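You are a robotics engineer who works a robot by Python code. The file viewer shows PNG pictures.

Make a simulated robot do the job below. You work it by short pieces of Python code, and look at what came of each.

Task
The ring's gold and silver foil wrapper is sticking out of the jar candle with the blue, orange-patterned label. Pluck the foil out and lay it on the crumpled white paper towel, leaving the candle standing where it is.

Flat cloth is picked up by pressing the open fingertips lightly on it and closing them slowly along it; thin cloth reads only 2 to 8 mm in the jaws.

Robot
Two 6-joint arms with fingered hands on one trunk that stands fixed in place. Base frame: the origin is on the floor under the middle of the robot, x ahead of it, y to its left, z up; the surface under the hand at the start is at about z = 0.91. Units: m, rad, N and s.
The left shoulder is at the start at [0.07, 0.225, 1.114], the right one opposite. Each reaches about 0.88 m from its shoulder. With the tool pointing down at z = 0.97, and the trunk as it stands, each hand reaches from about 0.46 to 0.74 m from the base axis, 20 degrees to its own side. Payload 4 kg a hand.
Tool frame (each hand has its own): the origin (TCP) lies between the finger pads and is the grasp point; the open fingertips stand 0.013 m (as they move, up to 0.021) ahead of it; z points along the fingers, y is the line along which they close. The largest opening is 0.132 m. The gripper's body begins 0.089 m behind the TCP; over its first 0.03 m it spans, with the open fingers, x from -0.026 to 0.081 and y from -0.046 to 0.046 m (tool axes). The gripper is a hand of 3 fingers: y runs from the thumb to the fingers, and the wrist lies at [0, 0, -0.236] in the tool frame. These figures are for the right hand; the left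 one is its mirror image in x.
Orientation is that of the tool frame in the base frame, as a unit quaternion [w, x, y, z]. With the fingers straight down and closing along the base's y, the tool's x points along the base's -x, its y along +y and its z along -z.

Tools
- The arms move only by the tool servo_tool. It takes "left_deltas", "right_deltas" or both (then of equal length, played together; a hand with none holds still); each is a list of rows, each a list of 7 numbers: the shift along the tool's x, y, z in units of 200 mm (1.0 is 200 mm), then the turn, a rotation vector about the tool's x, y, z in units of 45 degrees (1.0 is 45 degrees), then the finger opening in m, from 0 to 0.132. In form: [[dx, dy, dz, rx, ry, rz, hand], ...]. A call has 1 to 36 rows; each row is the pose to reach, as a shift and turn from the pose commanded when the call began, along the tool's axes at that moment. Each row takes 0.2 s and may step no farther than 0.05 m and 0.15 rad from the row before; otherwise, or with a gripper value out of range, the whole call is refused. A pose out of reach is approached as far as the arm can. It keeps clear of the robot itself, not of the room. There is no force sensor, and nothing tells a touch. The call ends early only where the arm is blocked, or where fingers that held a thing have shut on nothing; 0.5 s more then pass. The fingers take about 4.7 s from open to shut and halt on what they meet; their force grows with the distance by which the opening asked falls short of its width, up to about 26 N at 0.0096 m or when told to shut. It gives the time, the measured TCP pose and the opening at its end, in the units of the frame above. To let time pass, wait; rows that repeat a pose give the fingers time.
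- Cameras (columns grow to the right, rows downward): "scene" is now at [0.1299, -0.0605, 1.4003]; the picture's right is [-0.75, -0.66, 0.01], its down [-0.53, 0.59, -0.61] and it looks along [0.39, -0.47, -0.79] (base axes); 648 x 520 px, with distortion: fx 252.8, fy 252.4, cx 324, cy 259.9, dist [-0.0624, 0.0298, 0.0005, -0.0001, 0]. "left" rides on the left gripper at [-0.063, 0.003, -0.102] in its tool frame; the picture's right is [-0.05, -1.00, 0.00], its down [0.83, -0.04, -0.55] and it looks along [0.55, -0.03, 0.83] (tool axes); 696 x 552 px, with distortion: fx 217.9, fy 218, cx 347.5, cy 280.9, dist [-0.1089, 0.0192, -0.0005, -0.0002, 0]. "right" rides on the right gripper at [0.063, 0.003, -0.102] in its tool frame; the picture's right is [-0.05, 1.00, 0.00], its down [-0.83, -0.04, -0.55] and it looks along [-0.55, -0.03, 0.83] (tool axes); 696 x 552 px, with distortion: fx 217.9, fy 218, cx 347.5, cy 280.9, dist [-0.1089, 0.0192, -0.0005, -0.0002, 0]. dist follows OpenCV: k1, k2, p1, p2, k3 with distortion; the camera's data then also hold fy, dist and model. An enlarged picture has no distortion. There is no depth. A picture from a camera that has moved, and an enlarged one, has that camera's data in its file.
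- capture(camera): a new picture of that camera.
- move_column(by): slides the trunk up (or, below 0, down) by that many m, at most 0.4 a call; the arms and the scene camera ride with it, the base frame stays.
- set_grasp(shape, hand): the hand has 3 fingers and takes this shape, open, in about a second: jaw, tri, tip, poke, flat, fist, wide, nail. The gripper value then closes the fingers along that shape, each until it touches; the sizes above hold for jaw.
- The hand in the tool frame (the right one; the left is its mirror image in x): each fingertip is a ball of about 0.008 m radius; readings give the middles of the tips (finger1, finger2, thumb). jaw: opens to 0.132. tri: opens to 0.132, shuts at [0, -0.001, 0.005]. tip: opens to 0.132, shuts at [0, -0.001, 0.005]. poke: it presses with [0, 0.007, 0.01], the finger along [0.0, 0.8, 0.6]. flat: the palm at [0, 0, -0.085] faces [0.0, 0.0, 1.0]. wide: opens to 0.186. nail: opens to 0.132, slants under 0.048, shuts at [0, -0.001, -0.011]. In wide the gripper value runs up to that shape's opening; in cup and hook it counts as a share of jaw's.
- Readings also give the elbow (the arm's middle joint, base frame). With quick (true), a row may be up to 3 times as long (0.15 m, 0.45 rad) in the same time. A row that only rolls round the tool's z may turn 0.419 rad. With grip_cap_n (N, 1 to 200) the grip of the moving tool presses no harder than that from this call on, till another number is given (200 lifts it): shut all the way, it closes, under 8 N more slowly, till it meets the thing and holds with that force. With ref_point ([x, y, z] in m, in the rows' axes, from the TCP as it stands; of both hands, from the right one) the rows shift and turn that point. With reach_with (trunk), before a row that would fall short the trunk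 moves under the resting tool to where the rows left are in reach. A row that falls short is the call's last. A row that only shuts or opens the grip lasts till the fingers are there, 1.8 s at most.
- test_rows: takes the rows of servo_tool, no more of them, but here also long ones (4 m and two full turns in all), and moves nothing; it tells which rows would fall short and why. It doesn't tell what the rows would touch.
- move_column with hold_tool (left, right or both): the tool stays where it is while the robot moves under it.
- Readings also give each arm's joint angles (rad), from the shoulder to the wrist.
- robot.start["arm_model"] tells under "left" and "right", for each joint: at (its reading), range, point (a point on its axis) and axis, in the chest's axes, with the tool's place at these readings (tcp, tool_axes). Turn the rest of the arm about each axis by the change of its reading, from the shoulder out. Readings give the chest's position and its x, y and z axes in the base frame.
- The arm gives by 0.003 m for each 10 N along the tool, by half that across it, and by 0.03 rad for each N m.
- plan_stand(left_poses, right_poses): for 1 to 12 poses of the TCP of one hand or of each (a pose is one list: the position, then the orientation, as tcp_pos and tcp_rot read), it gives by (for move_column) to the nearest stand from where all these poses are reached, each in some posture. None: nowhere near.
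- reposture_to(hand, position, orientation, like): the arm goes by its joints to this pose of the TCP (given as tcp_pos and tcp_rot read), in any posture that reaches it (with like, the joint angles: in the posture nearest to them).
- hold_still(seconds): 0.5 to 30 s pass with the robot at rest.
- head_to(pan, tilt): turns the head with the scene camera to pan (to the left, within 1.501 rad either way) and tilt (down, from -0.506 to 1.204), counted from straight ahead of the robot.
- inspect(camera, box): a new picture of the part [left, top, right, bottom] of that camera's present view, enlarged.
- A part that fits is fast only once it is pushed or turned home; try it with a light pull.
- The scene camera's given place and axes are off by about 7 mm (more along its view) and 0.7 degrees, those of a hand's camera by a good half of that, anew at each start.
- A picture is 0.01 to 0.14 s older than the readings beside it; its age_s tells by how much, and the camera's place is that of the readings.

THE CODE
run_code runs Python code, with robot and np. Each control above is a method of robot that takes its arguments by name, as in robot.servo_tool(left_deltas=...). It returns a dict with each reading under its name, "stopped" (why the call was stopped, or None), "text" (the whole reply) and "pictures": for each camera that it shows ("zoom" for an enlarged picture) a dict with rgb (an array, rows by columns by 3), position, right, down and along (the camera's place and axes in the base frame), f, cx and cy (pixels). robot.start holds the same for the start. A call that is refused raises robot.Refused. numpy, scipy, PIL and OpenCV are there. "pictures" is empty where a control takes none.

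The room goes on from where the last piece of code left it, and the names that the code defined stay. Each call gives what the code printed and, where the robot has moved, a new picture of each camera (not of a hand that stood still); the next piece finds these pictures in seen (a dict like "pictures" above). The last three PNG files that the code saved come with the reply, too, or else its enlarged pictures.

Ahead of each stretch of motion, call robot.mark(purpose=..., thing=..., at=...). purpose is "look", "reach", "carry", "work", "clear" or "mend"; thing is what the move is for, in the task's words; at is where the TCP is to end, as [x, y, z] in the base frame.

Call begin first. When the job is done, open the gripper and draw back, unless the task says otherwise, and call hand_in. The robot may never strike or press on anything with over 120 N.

Request:
begin()

```text
The code runs in /workdir/runs/start0.
time: 0.0
left_tcp_pos: [0.5474, 0.2258, 1.1281]
left_tcp_rot: [-0.002, 0.0, 1.0, 0.0]
left_opening: 0.1321
left_shape: jaw
left_fingertips: [[-0.0125, 0.0741, 0.0048], [0.0119, 0.0733, 0.0053], [-0.0002, -0.0755, 0.0039]]
left_joint angles: [2.806, 0.0, 0.0, 1.438, 0.0, -1.349, 1.571]
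left_elbow: [0.2041, 0.2244, 1.4079]
right_tcp_pos: [0.6591, -0.2245, 0.9389]
right_tcp_rot: [0.0, -0.001, 1.0, 0.0]
right_opening: 0.1321
right_shape: jaw
right_fingertips: [[0.0122, 0.0742, 0.005], [-0.0111, 0.0732, 0.0043], [-0.0002, -0.0755, 0.0038]]
right_joint angles: [2.264, 0.0, 0.0, 1.138, 0.0, -1.108, -1.571]
right_elbow: [0.3369, -0.2255, 1.296]
trunk travel left (down, up): [-0.647, 0.193]
chest position: [0.0209, -0.0004, 1.1139]
chest axes: [[0.9998, 0.0, -0.0192], [0.0, 1.0, 0.0], [0.0192, 0.0, 0.9998]]
head pan, tilt: [-0.85, 0.902]
at 0 s; pictures: scene, right, left
```

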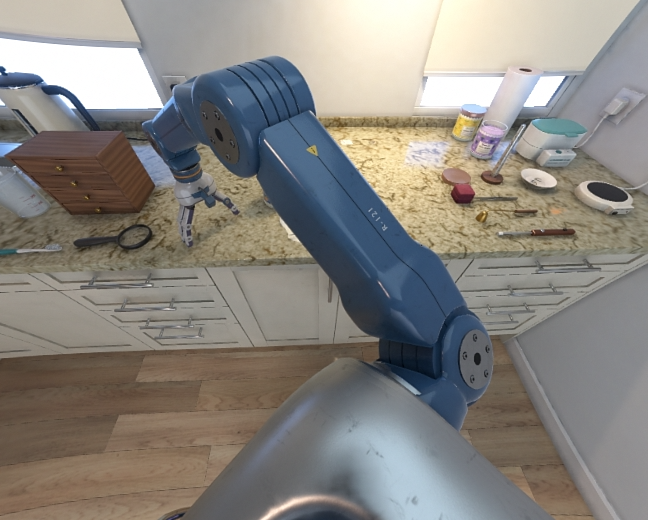

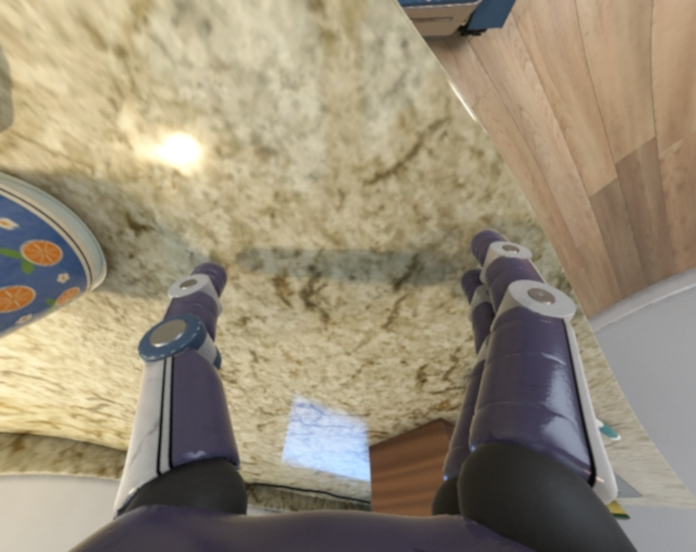

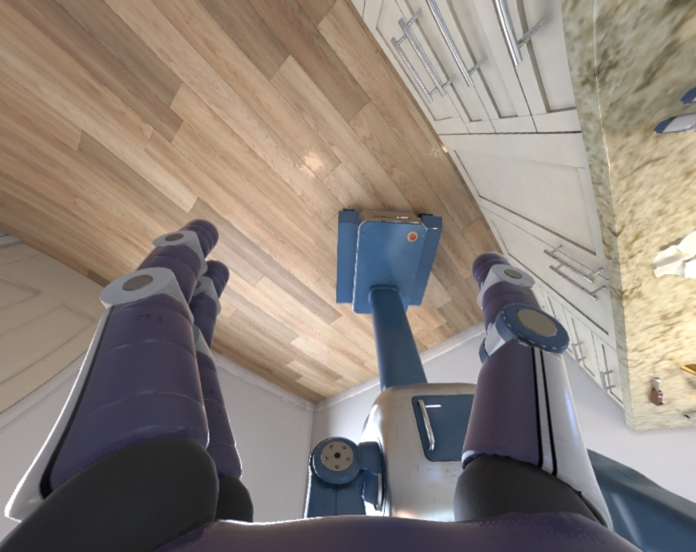

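```python
import numpy as np, json
from PIL import Image
s=robot.start
for k,v in s.items():
    if k not in('pictures','text'): print(k,v)
for c,p in s['pictures'].items():
    print(c,{k:v for k,v in p.items() if k!='rgb'})
r=robot.inspect(camera='scene',box=[180,110,400,286])
print({k:v for k,v in r['pictures']['zoom'].items() if k!='rgb'}, r['pictures']['zoom']['rgb'].shape)
r=robot.inspect(camera='left',box=[496,60,696,340])
```

```text
stopped None
time 0.0
left_tcp_pos [0.5474, 0.2258, 1.1281]
left_tcp_rot [-0.002, 0.0, 1.0, 0.0]
left_opening 0.1321
left_shape jaw
left_fingertips [[-0.0125, 0.0741, 0.0048], [0.0119, 0.0733, 0.0053], [-0.0002, -0.0755, 0.0039]]
left_joint angles [2.806, 0.0, 0.0, 1.438, 0.0, -1.349, 1.571]
left_elbow [0.2041, 0.2244, 1.4079]
right_tcp_pos [0.6591, -0.2245, 0.9389]
right_tcp_rot [0.0, -0.001, 1.0, 0.0]
right_opening 0.1321
right_shape jaw
right_fingertips [[0.0122, 0.0742, 0.005], [-0.0111, 0.0732, 0.0043], [-0.0002, -0.0755, 0.0038]]
right_joint angles [2.264, 0.0, 0.0, 1.138, 0.0, -1.108, -1.571]
right_elbow [0.3369, -0.2255, 1.296]
trunk travel left (down, up) [-0.647, 0.193]
chest position [0.0209, -0.0004, 1.1139]
chest axes [[0.9998, 0.0, -0.0192], [0.0, 1.0, 0.0], [0.0192, 0.0, 0.9998]]
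head pan, tilt [-0.85, 0.902]
arm_model {'left': {'at': [2.80631, 0.0, 0.0, 1.43867, 0.0, -1.35001, 1.5708], 'range': [[-1.15192, 2.96706], [-0.40143, 2.56563], [0.0, 0.0], [0.03491, 2.51327], [-2.86234, 2.86234], [-2.00713, 2.00713], [-3.00197, 3.00197]], 'point': [[0.0486, 0.155, 0.0014], [0.0486, 0.225, 0.0014], [0.0787, 0.225, 0.0933], [0.1774, 0.225, 0.2986], [0.2827, 0.225, 0.3095], [0.4949, 0.225, 0.2701], [0.497, 0.225, 0.2151]], 'axis': [[0.0, -1.0, 0.0], [-0.9505, 0.0, 0.3108], [0.0, 0.0, 0.0], [0.0, 1.0, -0.0001], [-0.9831, 0.0, 0.1829], [0.0, -1.0, 0.0], [-0.0369, 0.0, 0.9993]], 'slides': [False, False, False, False, False, False, False], 'tcp': [0.5037, 0.225, 0.0339], 'tool_axes': [[-0.9993, 0.0, -0.0369], [0.0, 1.0, 0.0], [0.0369, 0.0, -0.9993]]}, 'right': {'at': [2.26352, 0.0, 0.0, 1.13743, 0.0, -1.10881, -1.5708], 'range': [[-1.15192, 2.96706], [-0.40143, 2.56563], [0.0, 0.0], [0.03491, 2.51327], [-2.86234, 2.86234], [-2.00713, 2.00713], [-3.00197, 3.00197]], 'point': [[0.0486, -0.155, 0.0014], [0.0486, -0.225, 0.0014], [0.1218, -0.225, 0.0646], [0.3124, -0.225, 0.1894], [0.4173, -0.225, 0.1748], [0.6139, -0.225, 0.0857], [0.6159, -0.225, 0.0307]], 'axis': [[0.0, -1.0, 0.0], [0.6533, 0.0, -0.7571], [0.0, 0.0, 0.0], [0.0, 1.0, 0.0], [0.9108, 0.0, -0.4128], [0.0, -1.0, 0.0], [0.0364, 0.0, -0.9993]], 'slides': [False, False, False, False, False, False, False], 'tcp': [0.6225, -0.225, -0.1505], 'tool_axes': [[-0.9993, 0.0001, -0.0364], [0.0001, 1.0, 0.0], [0.0364, 0.0, -0.9993]]}}
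scene {'position': array([ 0.1299, -0.0605,  1.4003]), 'right': array([-0.751 , -0.6601,  0.0144]), 'down': array([-0.5299,  0.5895, -0.6097]), 'along': array([ 0.3939, -0.4655, -0.7925]), 'f': 252.8, 'cx': 324.0, 'cy': 259.9, 'fy': 252.4, 'dist': array([-0.0624,  0.0298,  0.0005, -0.0001,  0.    ]), 'model': 'radial', 'age_s': 0.028}
right {'position': array([ 0.5972, -0.2213,  1.0406]), 'right': array([0.0522, 0.9986, 0.0011]), 'down': array([ 0.8319, -0.0442,  0.5531]), 'along': array([ 0.5525, -0.028 , -0.8331]), 'f': 217.9, 'cx': 347.5, 'cy': 280.9, 'fy': 218.0, 'dist': array([-0.1089,  0.0192, -0.0005, -0.0002,  0.    ]), 'model': 'radial', 'age_s': 0.022}
left {'position': array([0.611 , 0.2281, 1.2295]), 'right': array([ 5.150e-02, -9.987e-01, -1.000e-04]), 'down': array([-0.8298, -0.0428,  0.5565]), 'along': array([-0.5558, -0.0286, -0.8308]), 'f': 217.9, 'cx': 347.5, 'cy': 280.9, 'fy': 218.0, 'dist': array([-0.1089,  0.0192, -0.0005, -0.0002,  0.    ]), 'model': 'radial', 'age_s': 0.02}
{'position': array([ 0.1299, -0.0605,  1.4003]), 'right': array([-0.751 , -0.6601,  0.0144]), 'down': array([-0.5299,  0.5895, -0.6097]), 'along': array([ 0.3939, -0.4655, -0.7925]), 'f': 724.0, 'cx': 425.0, 'cy': 443.5, 'age_s': 0.028} (520, 648, 3)
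at 0 s; pictures: 002_zoom.png, 003_zoom.png
```

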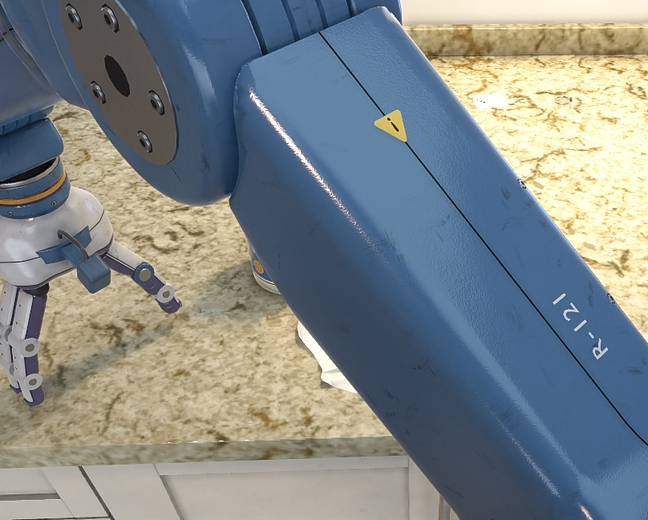

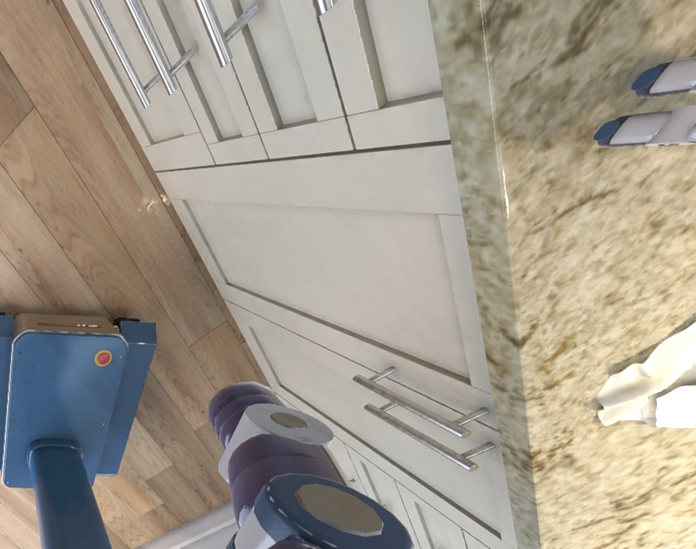

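```python
import cv2
from scipy.spatial.transform import Rotation as Rot
def ray(p,u,v):
    fy=p.get('fy',p['f'])
    if 'dist' in p and p['dist'] is not None:
        K=np.array([[p['f'],0,p['cx']],[0,fy,p['cy']],[0,0,1]])
        xy=cv2.undistortPointsIter(np.array([[[u,v]]],float),K,np.array(p['dist'],float),None,None,(3,200,1e-10))[0,0]
    else: xy=np.array([(u-p['cx'])/p['f'],(v-p['cy'])/fy])
    d=xy[0]*np.array(p['right'])+xy[1]*np.array(p['down'])+np.array(p['along'])
    return np.array(p['position']),d/np.linalg.norm(d)
def onz(p,u,v,z=0.91):
    o,d=ray(p,u,v); return o+d*(z-o[2])/d[2]
def proj(p,P):
    P=np.atleast_2d(P)-np.array(p['position'])
    c=np.stack([P@np.array(p['right']),P@np.array(p['down']),P@np.array(p['along'])],1)
    K=np.array([[p['f'],0,p['cx']],[0,p.get('fy',p['f']),p['cy']],[0,0,1]])
    dist=np.array(p['dist'],float) if p.get('dist') is not None else np.zeros(5)
    return cv2.projectPoints(c,np.zeros(3),np.zeros(3),K,dist)[0][:,0]
def tri(rays):
    A=np.zeros((3,3));b=np.zeros(3)
    for o,d in rays:
        M=np.eye(3)-np.outer(d,d);A+=M;b+=M@o
    x=np.linalg.solve(A,b)
    return x,[np.linalg.norm(np.cross(x-o,d)) for o,d in rays]
np.set_printoptions(precision=4,suppress=True)
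P0=robot.start['pictures']
for uv in [(0,175),(50,193),(90,230),(105,270),(95,290)]: print('candle base',onz(P0['right'],*uv))
for uv in [(265,205),(272,208),(280,220),(288,238),(298,242)]: print('scene',uv,onz(P0['scene'],*uv))
for uv in [(0,263),(200,258),(300,258),(450,254),(640,252)]: print('edge',uv,onz(P0['scene'],*uv))
for uv in [(330,127),(450,127),(153,185),(140,212),(70,213),(427,153)]: print('other',uv,onz(P0['scene'],*uv))
r=robot.inspect(camera='right',box=[0,120,280,400])
r=robot.inspect(camera='scene',box=[380,60,640,270])
```

```text
candle base [ 0.596  -0.4321  0.91  ]
candle base [ 0.606  -0.4137  0.91  ]
candle base [ 0.6312 -0.4052  0.91  ]
candle base [ 0.6635 -0.4168  0.91  ]
candle base [ 0.6819 -0.442   0.91  ]
scene (265, 205) [ 0.6379 -0.3858  0.91  ]
scene (272, 208) [ 0.6124 -0.3907  0.91  ]
scene (280, 220) [ 0.5576 -0.3721  0.91  ]
scene (288, 238) [ 0.4916 -0.3399  0.91  ]
scene (298, 242) [ 0.4622 -0.3475  0.91  ]
edge (0, 263) [0.9501 0.1815 0.91  ]
edge (200, 258) [ 0.6057 -0.148   0.91  ]
edge (300, 258) [ 0.4214 -0.3135  0.91  ]
edge (450, 254) [ 0.147  -0.5779  0.91  ]
edge (640, 252) [-0.2272 -0.9248  0.91  ]
other (330, 127) [ 0.824  -0.8994  0.91  ]
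other (450, 127) [ 0.4488 -1.2689  0.91  ]
other (153, 185) [ 0.9865 -0.2091  0.91  ]
other (140, 212) [ 0.8887 -0.1229  0.91  ]
other (70, 213) [1.0365 0.0151 0.91  ]
other (427, 153) [ 0.4212 -0.9924  0.91  ]
at 0 s; pictures: 004_zoom.png, 005_zoom.png
```

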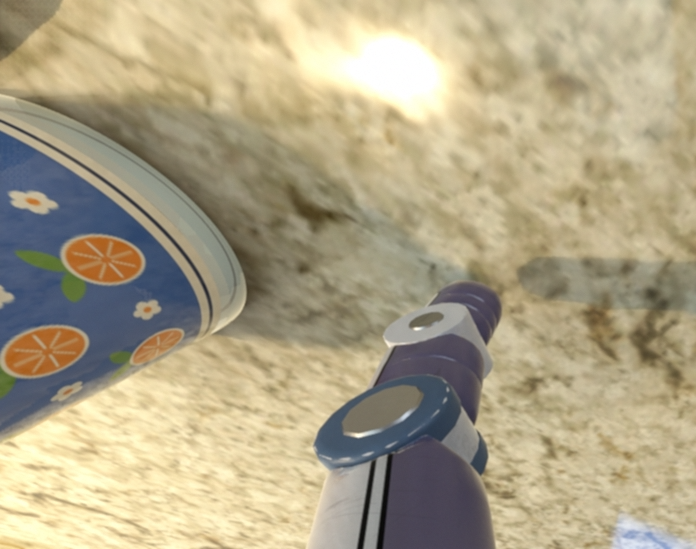

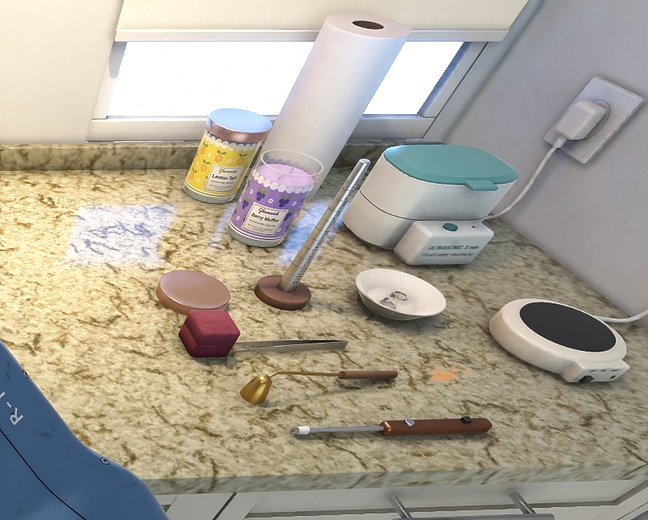

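```python
def q2R(q): return Rot.from_quat([q[1],q[2],q[3],q[0]])
def R2q(R): q=R.as_quat(); return [q[3],q[0],q[1],q[2]]
cmd={'p':np.array(robot.start['right_tcp_pos']),'R':q2R(robot.start['right_tcp_rot']),'g':0.132}
def rows_from(poses):
    out=[]
    for p,R,g in poses:
        d=cmd['R'].inv().apply(np.array(p)-cmd['p'])/0.2
        rv=(cmd['R'].inv()*R).as_rotvec()/(np.pi/4)
        out.append([*map(float,d),*map(float,rv),float(g)])
    return out
def line(p1,R1=None,g1=None,n=None,start=None,ease=True,via=None):
    p0,R0,g0=start if start is not None else (cmd['p'],cmd['R'],cmd['g'])
    R1=R0 if R1 is None else R1; g1=g0 if g1 is None else g1
    p1=np.array(p1,float); rv=(R0.inv()*R1).as_rotvec()
    if n is None: n=int(max(2,np.ceil(1.6*max(np.linalg.norm(p1-p0)/0.04,np.linalg.norm(rv)/0.13))))
    out=[]
    for i in range(1,n+1):
        t=i/n; s=(1-np.cos(np.pi*t))/2 if ease else t
        p=p0+(p1-p0)*s if via is None else (1-s)**2*p0+2*s*(1-s)*np.array(via)+s*s*p1
        out.append((p,R0*Rot.from_rotvec(rv*s),g0+(g1-g0)*t))
    return out
def show(r):
    for k in ['stopped','time','right_tcp_pos','right_tcp_rot','right_opening','right_shape','right_fingertips','right_joint angles','right_elbow','chest position']:
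        if k in r: print(k,r[k])
def go(poses,**kw):
    r=robot.servo_tool(right_deltas=rows_from(poses),**kw)
    cmd['p'],cmd['R'],cmd['g']=np.array(poses[-1][0]),poses[-1][1],poses[-1][2]
    show(r); return r
AM=robot.start['arm_model']['right']
CH=np.array(robot.start['chest position']);CA=np.array(robot.start['chest axes']).T
def fk(q):
    pts=np.array(AM['point'],float);ax=np.array(AM['axis'],float);t=np.array(AM['tcp'],float);T=np.array(AM['tool_axes'],float).T
    for i in range(7):
        if np.linalg.norm(ax[i])<0.5: continue
        R=Rot.from_rotvec(ax[i]/np.linalg.norm(ax[i])*(q[i]-AM['at'][i])).as_matrix()
        o=pts[i].copy()
        pts[i+1:]=(pts[i+1:]-o)@R.T+o; ax[i+1:]=ax[i+1:]@R.T; t=R@(t-o)+o; T=R@T
    return pts@CA.T+CH, CA@t+CH, CA@T
from scipy.optimize import least_squares
def ik(p,R,q0=None):
    q0=np.array(AM['at'] if q0 is None else q0,float); idx=[0,1,3,4,5,6]
    rg=np.array(AM['range'])[idx]
    def f(x):
        q=q0.copy();q[idx]=x;_,t,T=fk(q)
        return np.r_[t-p,0.3*(Rot.from_matrix(T)*R.inv()).as_rotvec()]
    s=least_squares(f,np.clip(q0[idx],rg[:,0]+1e-4,rg[:,1]-1e-4),bounds=(rg[:,0],rg[:,1]));q=q0.copy();q[idx]=s.x
    return q,np.linalg.norm(s.fun)
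print(fk(robot.start['right_joint angles']))
for p in [(0.62,-0.26,1.13),(0.60,-0.30,1.13),(0.635,-0.44,1.13),(0.635,-0.44,1.03),(0.48,-0.42,0.95)]:
    q,e=ik(np.array(p),cmd['R']);print(p,q,e,fk(q)[0][3])
print(robot.test_rows(right_deltas=rows_from(line((0.61,-0.28,1.13),g1=0.10,via=(0.65,-0.2245,1.08))))['text'])
```

```text
(array([[ 0.0695, -0.1554,  1.1144],
       [ 0.0695, -0.2254,  1.1144],
       [ 0.1439, -0.2254,  1.1762],
       [ 0.3368, -0.2254,  1.2974],
       [ 0.4414, -0.2254,  1.2808],
       [ 0.6362, -0.2254,  1.1879],
       [ 0.6372, -0.2254,  1.1329]]), array([ 0.6405, -0.2254,  0.9516]), array([[-0.9998, -0.0001,  0.0179],
       [-0.0001,  1.    ,  0.    ],
       [-0.0179, -0.    , -0.9998]]))
(0.62, -0.26, 1.13) [ 2.4287  0.0628  0.      0.8629 -0.0475 -1.5648 -1.6137] 6.875151038642697e-09 [ 0.3027 -0.2456  1.3383]
(0.6, -0.3, 1.13) [ 2.508   0.1433  0.      0.9871 -0.1155 -1.5163 -1.6518] 3.561150294387202e-09 [ 0.2827 -0.2715  1.3539]
(0.635, -0.44, 1.13) [ 2.091   0.3348  0.      0.187  -0.1724 -1.8556 -1.9182] 0.010070656348688785 [ 0.3488 -0.3314  1.2398]
(0.635, -0.44, 1.03) [ 2.1914  0.373   0.      0.6761 -0.2144 -1.484  -1.8622] 2.0086552481578726e-10 [ 0.3313 -0.3429  1.2646]
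(0.48, -0.42, 0.95) [ 2.7329  0.704   0.      1.7337 -0.7594 -1.0407 -1.4509] 4.351015988889473e-10 [ 0.1947 -0.4342  1.3281]
every row is in reach
right fingertips at the last pose, as now bent (base frame): [[0.596, -0.206, 1.126], [0.62, -0.206, 1.126], [0.608, -0.355, 1.127]]
at 0 s; pictures: scene
```

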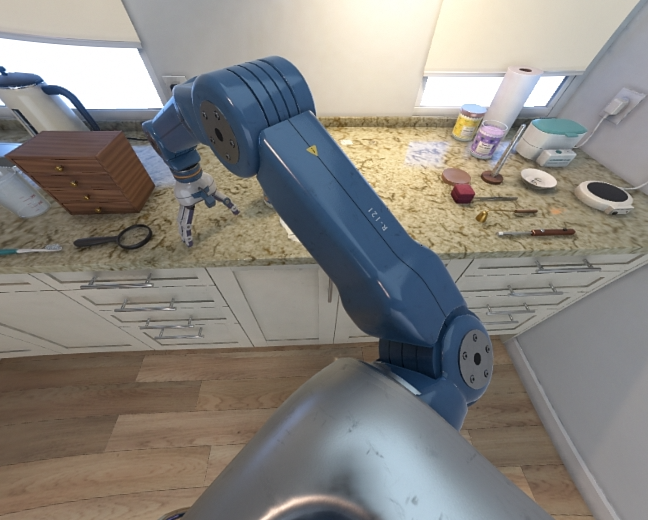

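```python
print(proj(P0['scene'],[[0.659,-0.15,0.934],[0.659,-0.30,0.935]]))
qd=[0,0,1,0]
print(robot.plan_stand(right_poses=[[0.635,-0.44,1.13]+qd,[0.635,-0.44,1.0]+qd,[0.48,-0.42,0.93]+qd,[0.48,-0.42,1.1]+qd])['text'])
im=P0['scene']['rgb'].copy()
for dz,col in [(0.10,(255,0,0)),(0.15,(0,255,0)),(0.19,(255,255,0))]:
    for P in [(0.635,-0.44,1.03),(0.635,-0.44,0.91),(0.48,-0.42,0.91)]:
        u,v=proj(P0['scene'],np.array(P)-[0,0,dz])[0]; cv2.circle(im,(int(u),int(v)),3,col,-1)
Image.fromarray(im).resize((1296,1040)).save('a.png')
```

```text
[[185.5916 240.3828]
 [234.5854 209.8856]]
by: None
at 0 s; pictures: scene, a.png
```

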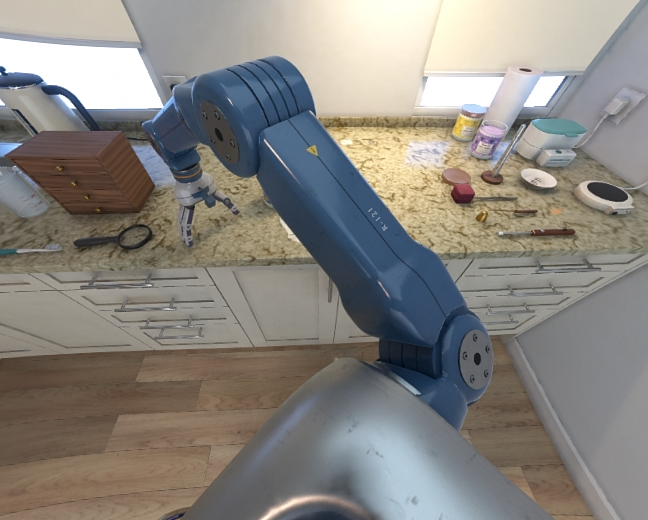

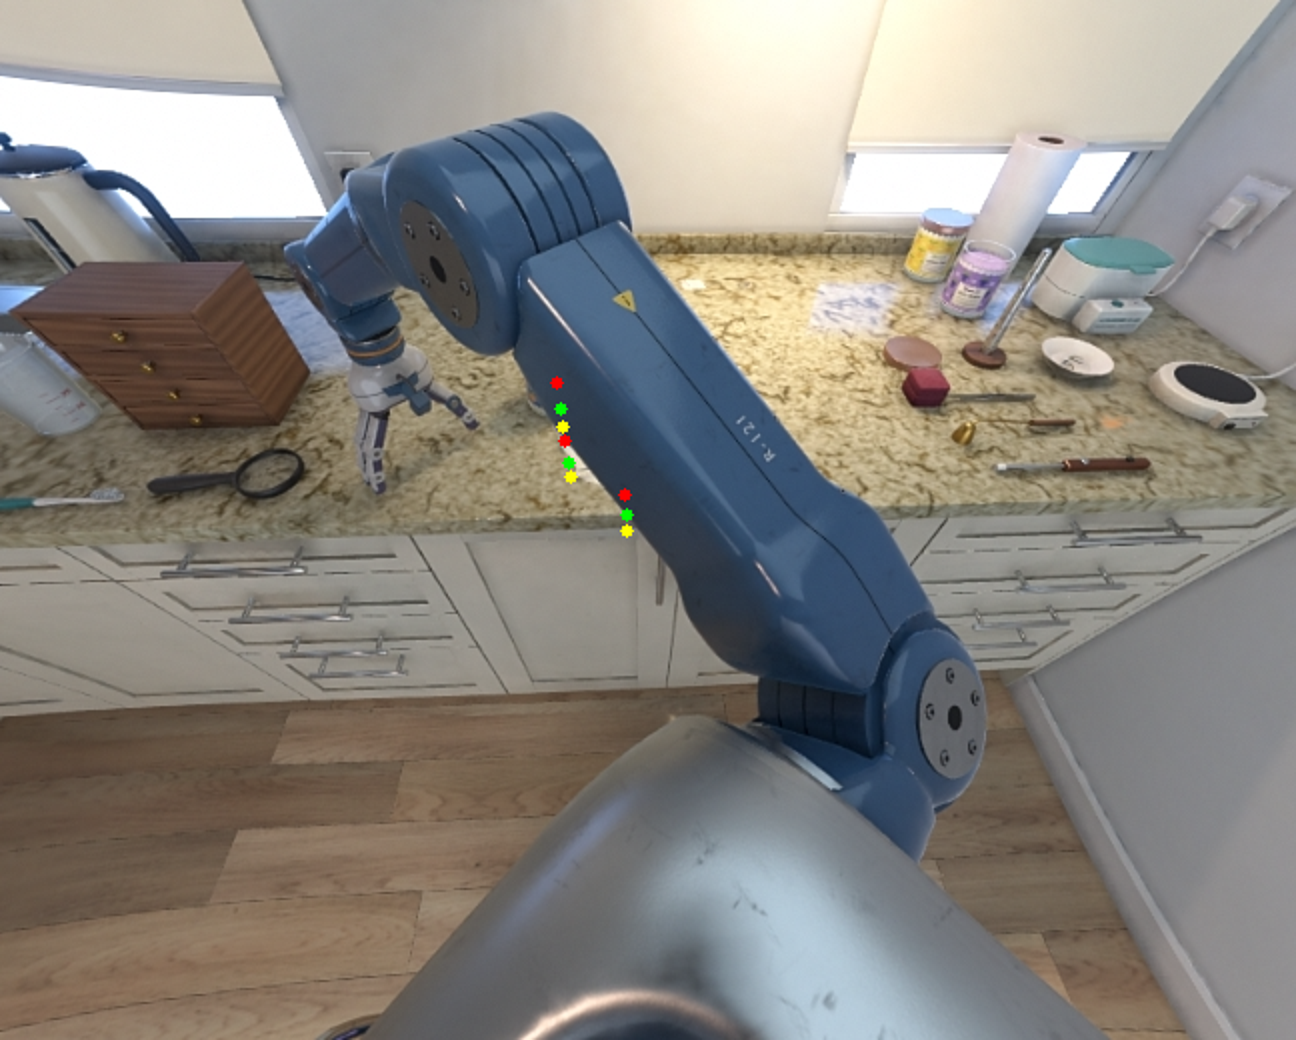

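```python
for p in [[0.635,-0.44,1.13],[0.635,-0.44,1.08],[0.635,-0.44,1.0],[0.48,-0.42,0.93],[0.48,-0.42,1.1],[0.5,-0.40,0.92]]:
    print(p,robot.plan_stand(right_poses=[p+qd])['text'], '|', robot.test_rows(right_deltas=rows_from([(p,cmd['R'],0.1)]))['text'])
```

```text
[0.635, -0.44, 1.13] by: None | right hand would fall short: row 1 (row 1: the arm is stretched; short by 0.023 m and 0.0 rad; the last pose is in reach with the trunk moved by 0.05 m; with reach_with the robot looks for a place from which the rows are in reach)
right fingertips at the last pose, as now bent (base frame): [[0.621, -0.367, 1.126], [0.645, -0.367, 1.126], [0.633, -0.516, 1.127]]
[0.635, -0.44, 1.08] by: None | every row is in reach
right fingertips at the last pose, as now bent (base frame): [[0.621, -0.367, 1.076], [0.645, -0.367, 1.076], [0.633, -0.516, 1.077]]
[0.635, -0.44, 1.0] by: 0.1 | every row is in reach
right fingertips at the last pose, as now bent (base frame): [[0.621, -0.367, 0.996], [0.645, -0.367, 0.996], [0.633, -0.516, 0.997]]
[0.48, -0.42, 0.93] by: 0.0 | every row is in reach
right fingertips at the last pose, as now bent (base frame): [[0.466, -0.346, 0.925], [0.49, -0.346, 0.925], [0.478, -0.495, 0.926]]
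[0.48, -0.42, 1.1] by: 0.0 | every row is in reach
right fingertips at the last pose, as now bent (base frame): [[0.466, -0.346, 1.095], [0.49, -0.346, 1.095], [0.478, -0.495, 1.096]]
[0.5, -0.4, 0.92] by: 0.0 | every row is in reach
right fingertips at the last pose, as now bent (base frame): [[0.486, -0.326, 0.915], [0.51, -0.326, 0.915], [0.498, -0.475, 0.916]]
at 0 s; pictures: scene
```

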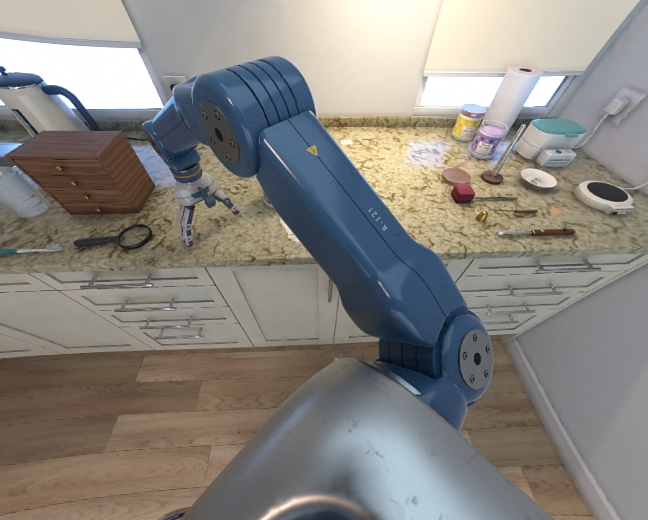

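```python
robot.mark(purpose='reach',thing='foil wrapper in the jar candle',at=[0.659,-0.2245,1.119])
r=robot.move_column(by=0.18); show(r)
cmd['p']=np.array(r['right_tcp_pos']);cmd['R']=q2R(r['right_tcp_rot'])
CH=np.array(r['chest position']);CA=np.array(r['chest axes']).T
```

```text
stopped None
time 2.7
right_tcp_pos [0.6597, -0.2249, 1.1172]
right_tcp_rot [-0.001, -0.001, 1.0, 0.0]
right_opening 0.1321
right_shape jaw
right_fingertips [[0.0122, 0.0742, 0.005], [-0.0111, 0.0732, 0.0043], [-0.0002, -0.0755, 0.0038]]
right_joint angles [2.274, 0.0, 0.0, 1.161, 0.0, -1.098, -1.571]
right_elbow [0.3335, -0.2265, 1.4798]
chest position [0.0248, 0.0002, 1.2926]
at 3 s; pictures: scene, right, left
```

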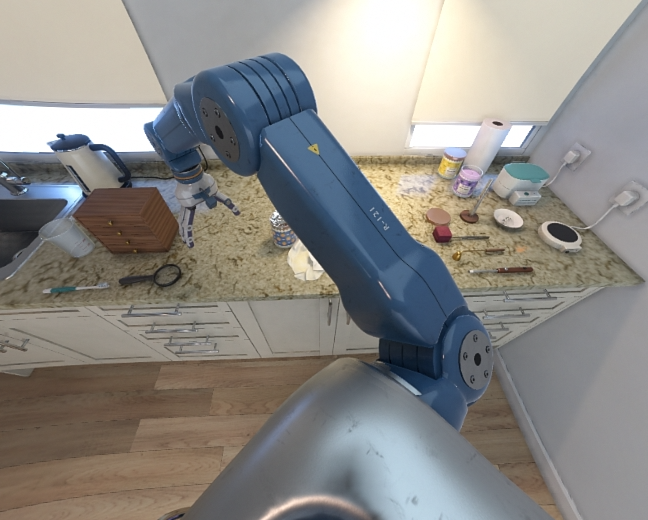

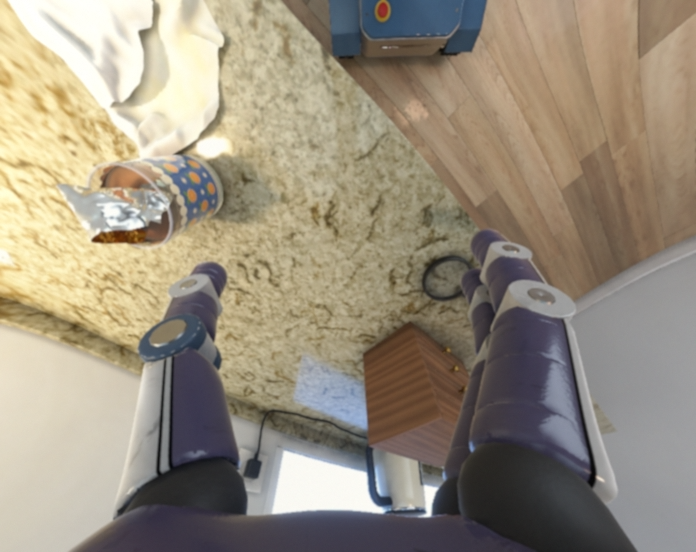

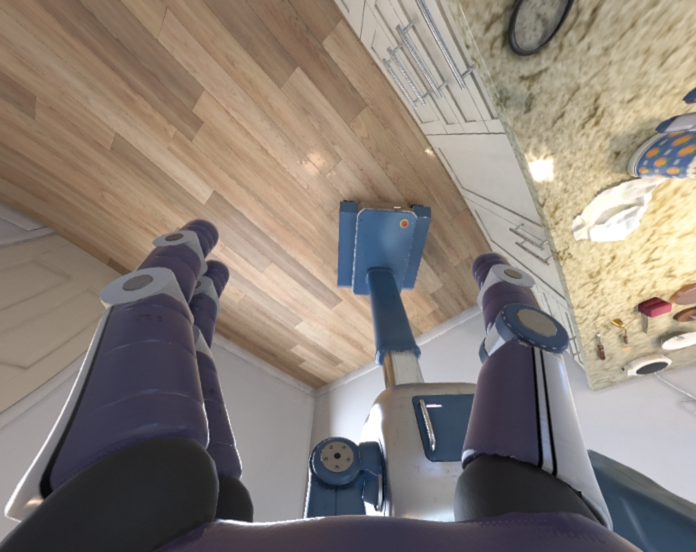

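```python
P1=dict(seen)
Z1r=robot.inspect(camera='right',box=[40,120,240,280])['pictures']['zoom']
Z1s=robot.inspect(camera='scene',box=[245,195,355,285])['pictures']['zoom']
Z1t=robot.inspect(camera='right',box=[0,0,260,200])['pictures']['zoom']
for z in (Z1r,Z1s,Z1t): print({k:v for k,v in z.items() if k!='rgb'})
```

```text
{'position': array([ 0.5963, -0.2213,  1.22  ]), 'right': array([ 0.0512,  0.9986, -0.001 ]), 'down': array([ 0.8326, -0.0421,  0.5523]), 'along': array([ 0.5516, -0.0292, -0.8336]), 'f': 600.0, 'cx': 999.9, 'cy': 533.9, 'age_s': 0.042}
{'position': array([ 0.1341, -0.0605,  1.5803]), 'right': array([-0.751 , -0.6601,  0.0147]), 'down': array([-0.5301,  0.5895, -0.6094]), 'along': array([ 0.3937, -0.4655, -0.7927]), 'f': 1443.3, 'cx': 462.8, 'cy': 375.0, 'age_s': 0.049}
{'position': array([ 0.5963, -0.2213,  1.22  ]), 'right': array([ 0.0512,  0.9986, -0.001 ]), 'down': array([ 0.8326, -0.0421,  0.5523]), 'along': array([ 0.5516, -0.0292, -0.8336]), 'f': 483.0, 'cx': 896.3, 'cy': 733.2, 'age_s': 0.042}
at 3 s; pictures: 025_zoom.png, 026_zoom.png, 027_zoom.png
```

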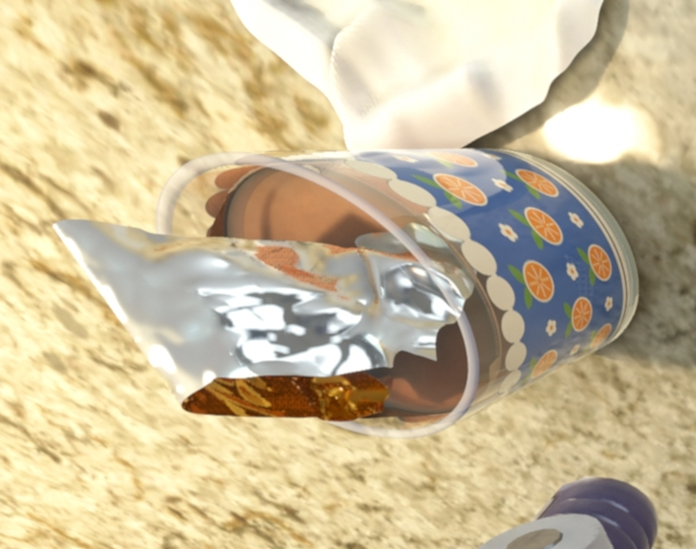

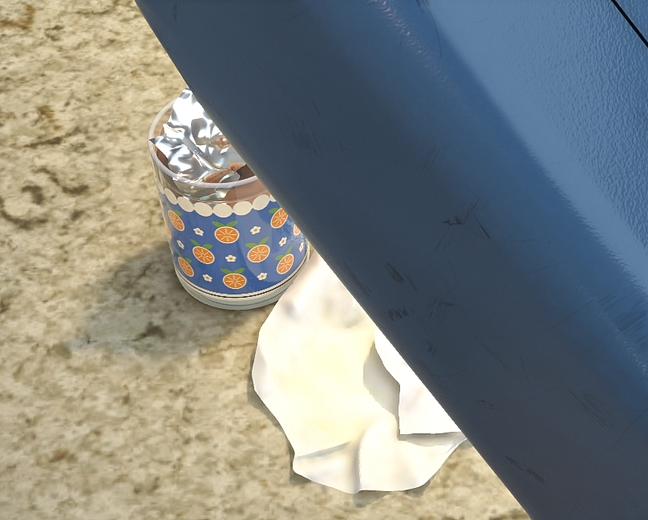

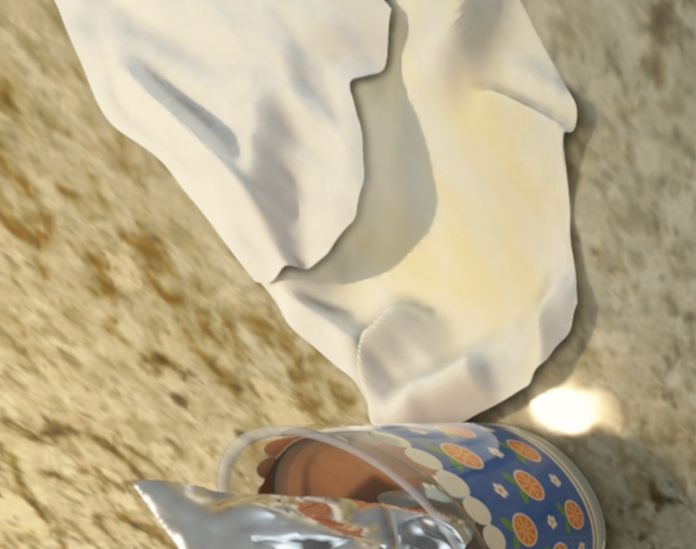

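```python
rimr=[(163,215),(178,177),(230,159),(300,172),(380,216),(440,282),(470,350),(466,400),(440,426),(400,432),(350,425)]
rims=[(151,135),(160,112),(158,162),(185,180),(215,186),(255,179)]
def fitc(obs,x0,fixz=None):
    def f(x):
        z=x[3] if fixz is None else fixz
        return [np.linalg.norm(onz(p,u,v,z)[:2]-x[:2])-x[2] for p,pts in obs for u,v in pts]
    s=least_squares(f,x0);return s.x,np.std(s.fun)
print('rim',fitc([(Z1r,rimr),(Z1s,rims)],[0.635,-0.44,0.04,1.0]))
br=[(520,153),(570,175),(610,215),(636,270),(630,320)];bs=[(180,280),(200,301),(235,310),(270,305)]
b0=[(0,172),(50,193),(90,230),(106,268)]
print('base',fitc([(Z1r,br),(P0['right'],b0)],[0.635,-0.44,0.04,0.91]))
print('base',fitc([(Z1r,br)],[0.635,-0.44,0.04,0.91],0.91))
print('base',fitc([(Z1s,bs)],[0.635,-0.44,0.04,0.91],0.91))
for z in (0.99,1.0,1.01,1.02):
    print(z,fitc([(Z1r,rimr)],[0.635,-0.44,0.04,z],z),fitc([(Z1s,rims)],[0.635,-0.44,0.04,z],z))
for a in [(54,224),(182,405),(390,368),(385,415),(437,360),(475,285)]:
    for b in [(187,90),(149,141),(163,128)]:
        print(a,b,tri([ray(Z1r,*a),ray(Z1s,*b)]))
print('towel')
for uv in [(315,255),(260,330),(253,385),(295,470),(355,492),(420,485),(465,440),(400,433),(375,335)]: print(uv,onz(Z1s,*uv,0.915))
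for uv in [(640,180),(600,192),(573,225),(590,240),(625,238),(645,208),(662,180)]: print(uv,onz(P1['left'],*uv,0.915))
Z1l=robot.inspect(camera='left',box=[556,120,696,260])['pictures']['zoom']
Z1s2=robot.inspect(camera='scene',box=[260,203,310,243])['pictures']['zoom']
```

```text
rim (array([ 0.6316, -0.4406,  0.0442,  1.0151]), np.float64(0.003959006609840666))
base (array([ 0.6321, -0.4356,  0.0415,  0.9175]), np.float64(0.00037772288369714285))
base (array([ 0.6333, -0.4413,  0.0429,  0.91  ]), np.float64(0.00013444005655215014))
base (array([ 0.6285, -0.4318,  0.042 ,  0.91  ]), np.float64(0.00014026136714741079))
0.99 (array([ 0.6376, -0.4726,  0.0483,  0.99  ]), np.float64(0.0003317060306312511)) (array([ 0.6508, -0.4485,  0.0436,  0.99  ]), np.float64(0.0002913927759672461))
1.0 (array([ 0.6358, -0.4617,  0.0462,  1.    ]), np.float64(0.00031728402943160275)) (array([ 0.642 , -0.4419,  0.0429,  1.    ]), np.float64(0.0002864564257700332))
1.01 (array([ 0.634 , -0.4508,  0.0441,  1.01  ]), np.float64(0.00030286202796691637)) (array([ 0.6333, -0.4353,  0.0422,  1.01  ]), np.float64(0.0002815200747362784))
1.02 (array([ 0.6322, -0.4398,  0.042 ,  1.02  ]), np.float64(0.0002884400266614915)) (array([ 0.6245, -0.4288,  0.0414,  1.02  ]), np.float64(0.0002765837241324631))
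(54, 224) (187, 90) (array([ 0.5992, -0.3915,  1.0956]), [np.float64(0.003757004551960679), np.float64(0.003757004551960543)])
(54, 224) (149, 141) (array([ 0.5926, -0.3616,  1.1033]), [np.float64(0.016289276860487676), np.float64(0.01628927686048777)])
(54, 224) (163, 128) (array([ 0.5944, -0.3717,  1.0994]), [np.float64(0.013156450739215609), np.float64(0.013156450739215743)])
(182, 405) (187, 90) (array([ 0.6334, -0.4157,  1.0723]), [np.float64(0.013323064888866355), np.float64(0.013323064888866474)])
(182, 405) (149, 141) (array([ 0.6186, -0.376 ,  1.0884]), [np.float64(0.02500230305739627), np.float64(0.025002303057396296)])
(182, 405) (163, 128) (array([ 0.623 , -0.3889,  1.082 ]), [np.float64(0.02227239733951363), np.float64(0.022272397339513573)])
(390, 368) (187, 90) (array([ 0.6504, -0.4252,  1.0319]), [np.float64(0.004988573647028005), np.float64(0.004988573647028003)])
(390, 368) (149, 141) (array([ 0.6381, -0.391 ,  1.0454]), [np.float64(0.010050060425195198), np.float64(0.01005006042519523)])
(390, 368) (163, 128) (array([ 0.6423, -0.4032,  1.0386]), [np.float64(0.006193900042459243), np.float64(0.006193900042459411)])
(385, 415) (187, 90) (array([ 0.6654, -0.4381,  1.0229]), [np.float64(0.0012538735148302598), np.float64(0.0012538735148305605)])
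(385, 415) (149, 141) (array([ 0.6481, -0.3977,  1.0422]), [np.float64(0.01571126615919397), np.float64(0.015711266159194083)])
(385, 415) (163, 128) (array([ 0.6538, -0.4116,  1.0338]), [np.float64(0.012128843860727156), np.float64(0.01212884386072724)])
(437, 360) (187, 90) (array([ 0.653 , -0.424 ,  1.0239]), [np.float64(0.010701604302904792), np.float64(0.010701604302904752)])
(437, 360) (149, 141) (array([ 0.6426, -0.3928,  1.0345]), [np.float64(0.005159538424048039), np.float64(0.005159538424047999)])
(437, 360) (163, 128) (array([ 0.6465, -0.4044,  1.0281]), [np.float64(0.0009935703697593872), np.float64(0.0009935703697592749)])
(475, 285) (187, 90) (array([ 0.6287, -0.3976,  1.0424]), [np.float64(0.021935565992492485), np.float64(0.021935565992492627)])
(475, 285) (149, 141) (array([ 0.625, -0.376,  1.043]), [np.float64(0.005643168942061108), np.float64(0.005643168942060922)])
(475, 285) (163, 128) (array([ 0.6268, -0.3846,  1.0396]), [np.float64(0.0101406192401164), np.float64(0.010140619240116487)])
towel
(315, 255) [ 0.5946 -0.4604  0.915 ]
(260, 330) [ 0.5764 -0.3959  0.915 ]
(253, 385) [ 0.5497 -0.3648  0.915 ]
(295, 470) [ 0.4898 -0.3395  0.915 ]
(355, 492) [ 0.4551 -0.3512  0.915 ]
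(420, 485) [ 0.4317 -0.3783  0.915 ]
(465, 440) [ 0.4332 -0.4174  0.915 ]
(400, 433) [ 0.4636 -0.3965  0.915 ]
(375, 335) [ 0.523  -0.4388  0.915 ]
(640, 180) [ 0.6011 -0.4633  0.915 ]
(600, 192) [ 0.5687 -0.3836  0.915 ]
(573, 225) [ 0.4838 -0.3627  0.915 ]
(590, 240) [ 0.4484 -0.4446  0.915 ]
(625, 238) [ 0.4622 -0.5509  0.915 ]
(645, 208) [ 0.5418 -0.535   0.915 ]
(662, 180) [ 0.603  -0.5137  0.915 ]
at 3 s; pictures: 028_zoom.png, 029_zoom.png
```

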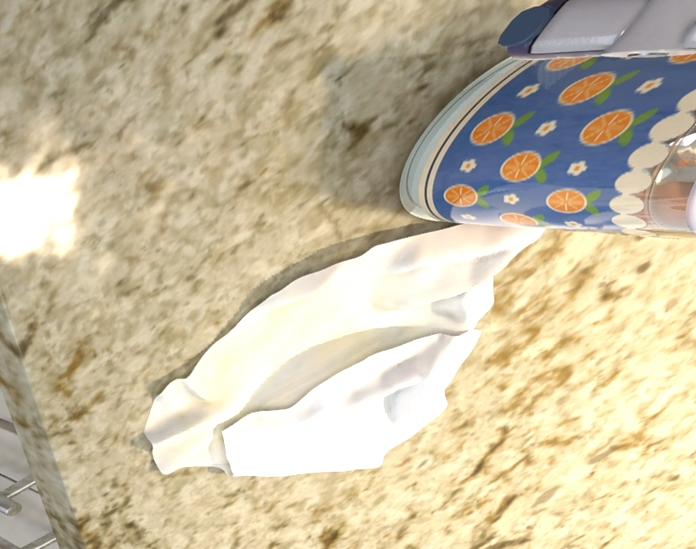

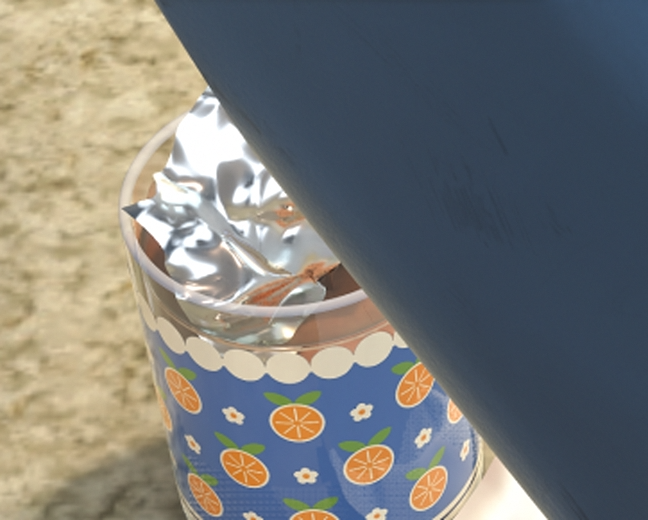

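```python
tgt=[0.622,-0.435,1.115]
ps=line(tgt,q2R([0,0,1,0]),0.075,n=11)
print(robot.test_rows(right_deltas=rows_from(ps))['text'])
robot.mark(purpose='reach',thing='foil wrapper in the jar candle',at=tgt)
r=go(ps)
```

```text
every row is in reach
right fingertips at the last pose, as now bent (base frame): [[0.608, -0.361, 1.112], [0.632, -0.361, 1.112], [0.62, -0.51, 1.113]]
stopped None
time 5.6
right_tcp_pos [0.6224, -0.4352, 1.1164]
right_tcp_rot [0.0, -0.002, 1.0, -0.001]
right_opening 0.0747
right_shape jaw
right_fingertips [[0.0121, 0.044, 0.0051], [-0.0119, 0.0443, 0.0052], [0.0001, -0.0461, 0.0045]]
right_joint angles [2.318, 0.45, 0.0, 1.143, -0.328, -1.127, -1.773]
right_elbow [0.3047, -0.3637, 1.4722]
chest position [0.0243, 0.0005, 1.2926]
at 6 s; pictures: scene, right
```

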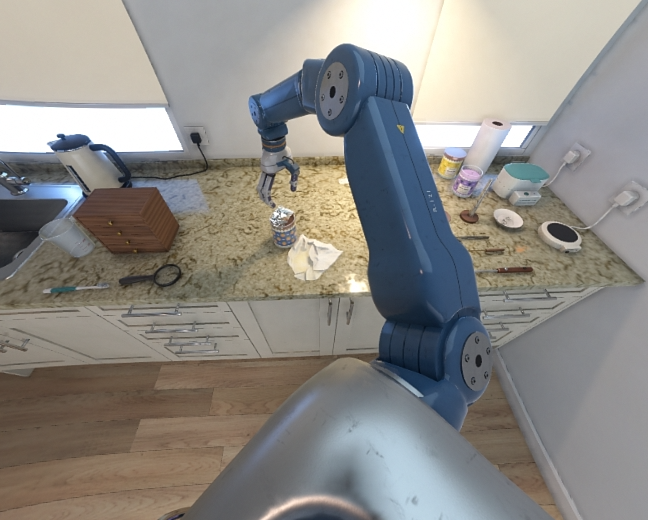

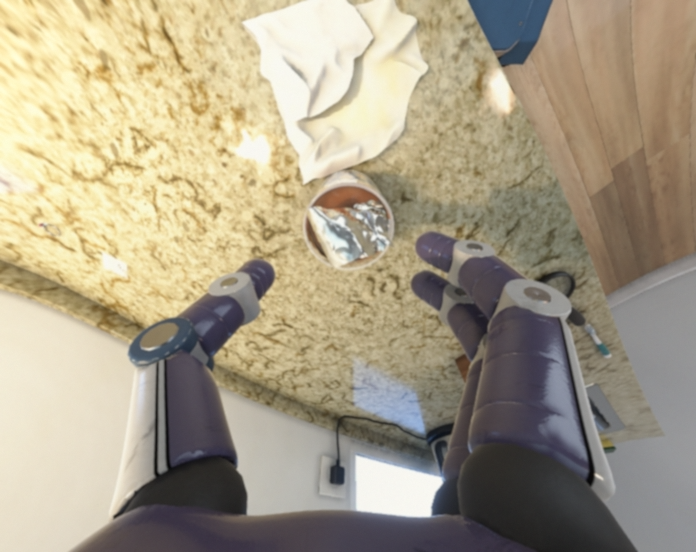

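```python
P2=dict(seen)
Z2r=robot.inspect(camera='right',box=[282,165,418,273])['pictures']['zoom']
Z2s=robot.inspect(camera='scene',box=[250,198,318,252])['pictures']['zoom']
Z2t=robot.inspect(camera='right',box=[215,0,465,198])['pictures']['zoom']
for z in (Z2r,Z2s,Z2t): print({k:v for k,v in z.items() if k!='rgb'})
```

```text
{'position': array([ 0.5592, -0.4302,  1.2179]), 'right': array([0.0511, 0.9987, 0.0001]), 'down': array([ 0.8319, -0.0426,  0.5533]), 'along': array([ 0.5525, -0.0283, -0.8329]), 'f': 1058.8, 'cx': 334.7, 'cy': 587.5, 'age_s': 0.026}
{'position': array([ 0.1335, -0.0603,  1.5804]), 'right': array([-0.751 , -0.6601,  0.0145]), 'down': array([-0.5299,  0.5894, -0.6098]), 'along': array([ 0.394 , -0.4656, -0.7924]), 'f': 2387.3, 'cx': 704.8, 'cy': 592.8, 'age_s': 0.032}
{'position': array([ 0.5592, -0.4302,  1.2179]), 'right': array([0.0511, 0.9987, 0.0001]), 'down': array([ 0.8319, -0.0426,  0.5533]), 'along': array([ 0.5525, -0.0283, -0.8329]), 'f': 484.5, 'cx': 367.2, 'cy': 736.1, 'age_s': 0.026}
at 6 s; pictures: 033_zoom.png, 034_zoom.png, 035_zoom.png
```

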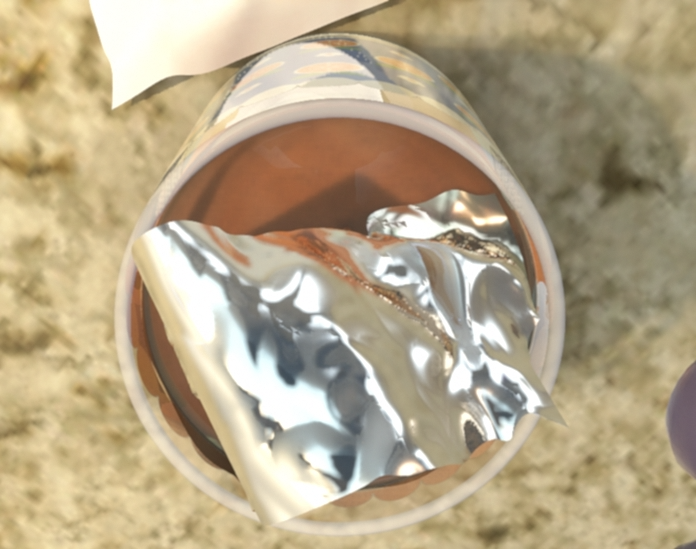

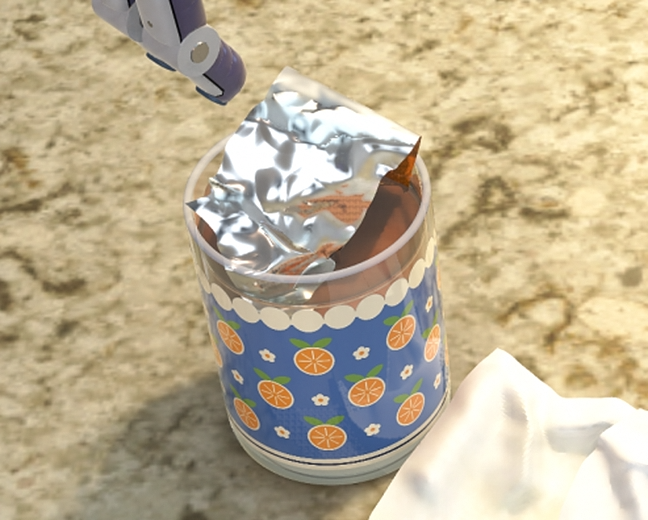

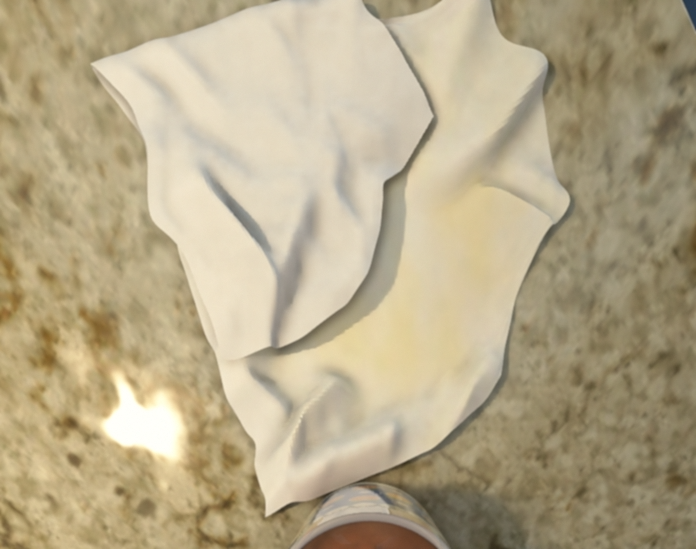

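```python
def T(name,*obs):
    x,e=tri([ray(p,*uv) for p,uv in obs]);print(name,x,np.round(e,4));return x
A=T('ridge near',(Z1r,(54,224)),(Z2r,(134,246)))
T('ridge near3',(Z1r,(54,224)),(Z2r,(134,246)),(Z2s,(421,137)))
B=T('ridge far',(Z1r,(182,407)),(Z2r,(266,526)))
T('ridge far3',(Z1r,(182,407)),(Z2r,(266,526)),(Z2s,(285,67)))
C=T('spike',(Z1r,(437,361)),(Z2r,(567,426)))
T('spike3',(Z1r,(437,361)),(Z2r,(567,426)),(Z2s,(186,204)))
D=T('side',(Z1r,(392,366)),(Z2r,(510,440)))
E=T('low1',(Z1r,(356,240)),(Z2r,(369,217)))
T('low1s',(Z2s,(334,264)),(Z2r,(369,217)))
rim2=[(340,106),(230,137),(160,205),(124,320),(150,420),(230,497),(350,528),(460,495),(540,400),(557,310),(520,200),(440,128)]
print('rim',fitc([(Z1r,rimr),(Z2r,rim2)],[0.635,-0.44,0.04,1.0]))
print('towel')
T('corner',(Z1t,(268,284)),(Z2t,(222,361)))
T('flap notch',(Z1t,(352,80)),(Z2t,(384,181)))
T('flap notch2',(Z1t,(386,72)),(Z2t,(403,171)))
T('right corner',(Z1t,(572,131)),(Z2t,(556,223)))
T('ridge',(Z1t,(480,88)),(Z2t,(480,185)))
T('edge',(Z1t,(573,330)),(Z2t,(499,378)))
# epipolar helper: mark heights along rays of one picture in the others
def epi(src,uv,dsts,zs=np.arange(0.97,1.061,0.01)):
    for d,im in dsts:
        for z in zs:
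            u,v=proj(d,onz(src,*uv,z))[0]
            cv2.circle(im,(int(u),int(v)),2,(255,0,0),-1);cv2.putText(im,'%d'%round(z*100-100),(int(u)+2,int(v)-3),0,0.35,(0,160,0),1)
i1=Z2r['rgb'].copy();i2=Z2s['rgb'].copy();i3=Z1r['rgb'].copy()
for uv in [(385,415),(320,419),(475,285)]: epi(Z1r,uv,[(Z2r,i1),(Z2s,i2)])
for uv in [(190,222),(370,234),(460,190)]: epi(Z2r,uv,[(Z1r,i3)])
Image.fromarray(i1).save('a.png');Image.fromarray(i3).save('b.png')
z=robot.inspect(camera='scene',box=[264,202,304,234])['pictures']['zoom'];Z2s2=z
Image.fromarray(z['rgb']).save('c.png')
```

```text
ridge near [ 0.6037 -0.4639  1.0491] [0.0012 0.0012]
ridge near3 [ 0.6034 -0.464   1.0429] [0.0047 0.0034 0.0066]
ridge far [ 0.6465 -0.446   1.066 ] [0.0006 0.0006]
ridge far3 [ 0.6465 -0.445   1.061 ] [0.0044 0.0034 0.0071]
spike [ 0.6433 -0.3924  1.042 ] [0.0003 0.0003]
spike3 [ 0.6432 -0.392   1.0363] [0.0045 0.0023 0.0057]
side [ 0.6434 -0.4031  1.0456] [0. 0.]
low1 [ 0.6128 -0.4264  1.0104] [0.0004 0.0004]
low1s [ 0.616  -0.4266  0.9938] [0.0008 0.0008]
rim (array([ 0.6309, -0.4327,  0.0406,  1.0264]), np.float64(0.0002795450327900333))
towel
corner [ 0.5347 -0.4969  0.9323] [0.0003 0.0003]
flap notch [ 0.4822 -0.4195  0.9347] [0. 0.]
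flap notch2 [ 0.4774 -0.4114  0.9258] [0. 0.]
right corner [ 0.4956 -0.3465  0.9256] [0.0001 0.0001]
ridge [ 0.4819 -0.3791  0.9226] [0.0001 0.0001]
edge [ 0.5525 -0.3678  0.933 ] [0.0044 0.0044]
at 6 s; pictures: a.png, b.png, c.png
```

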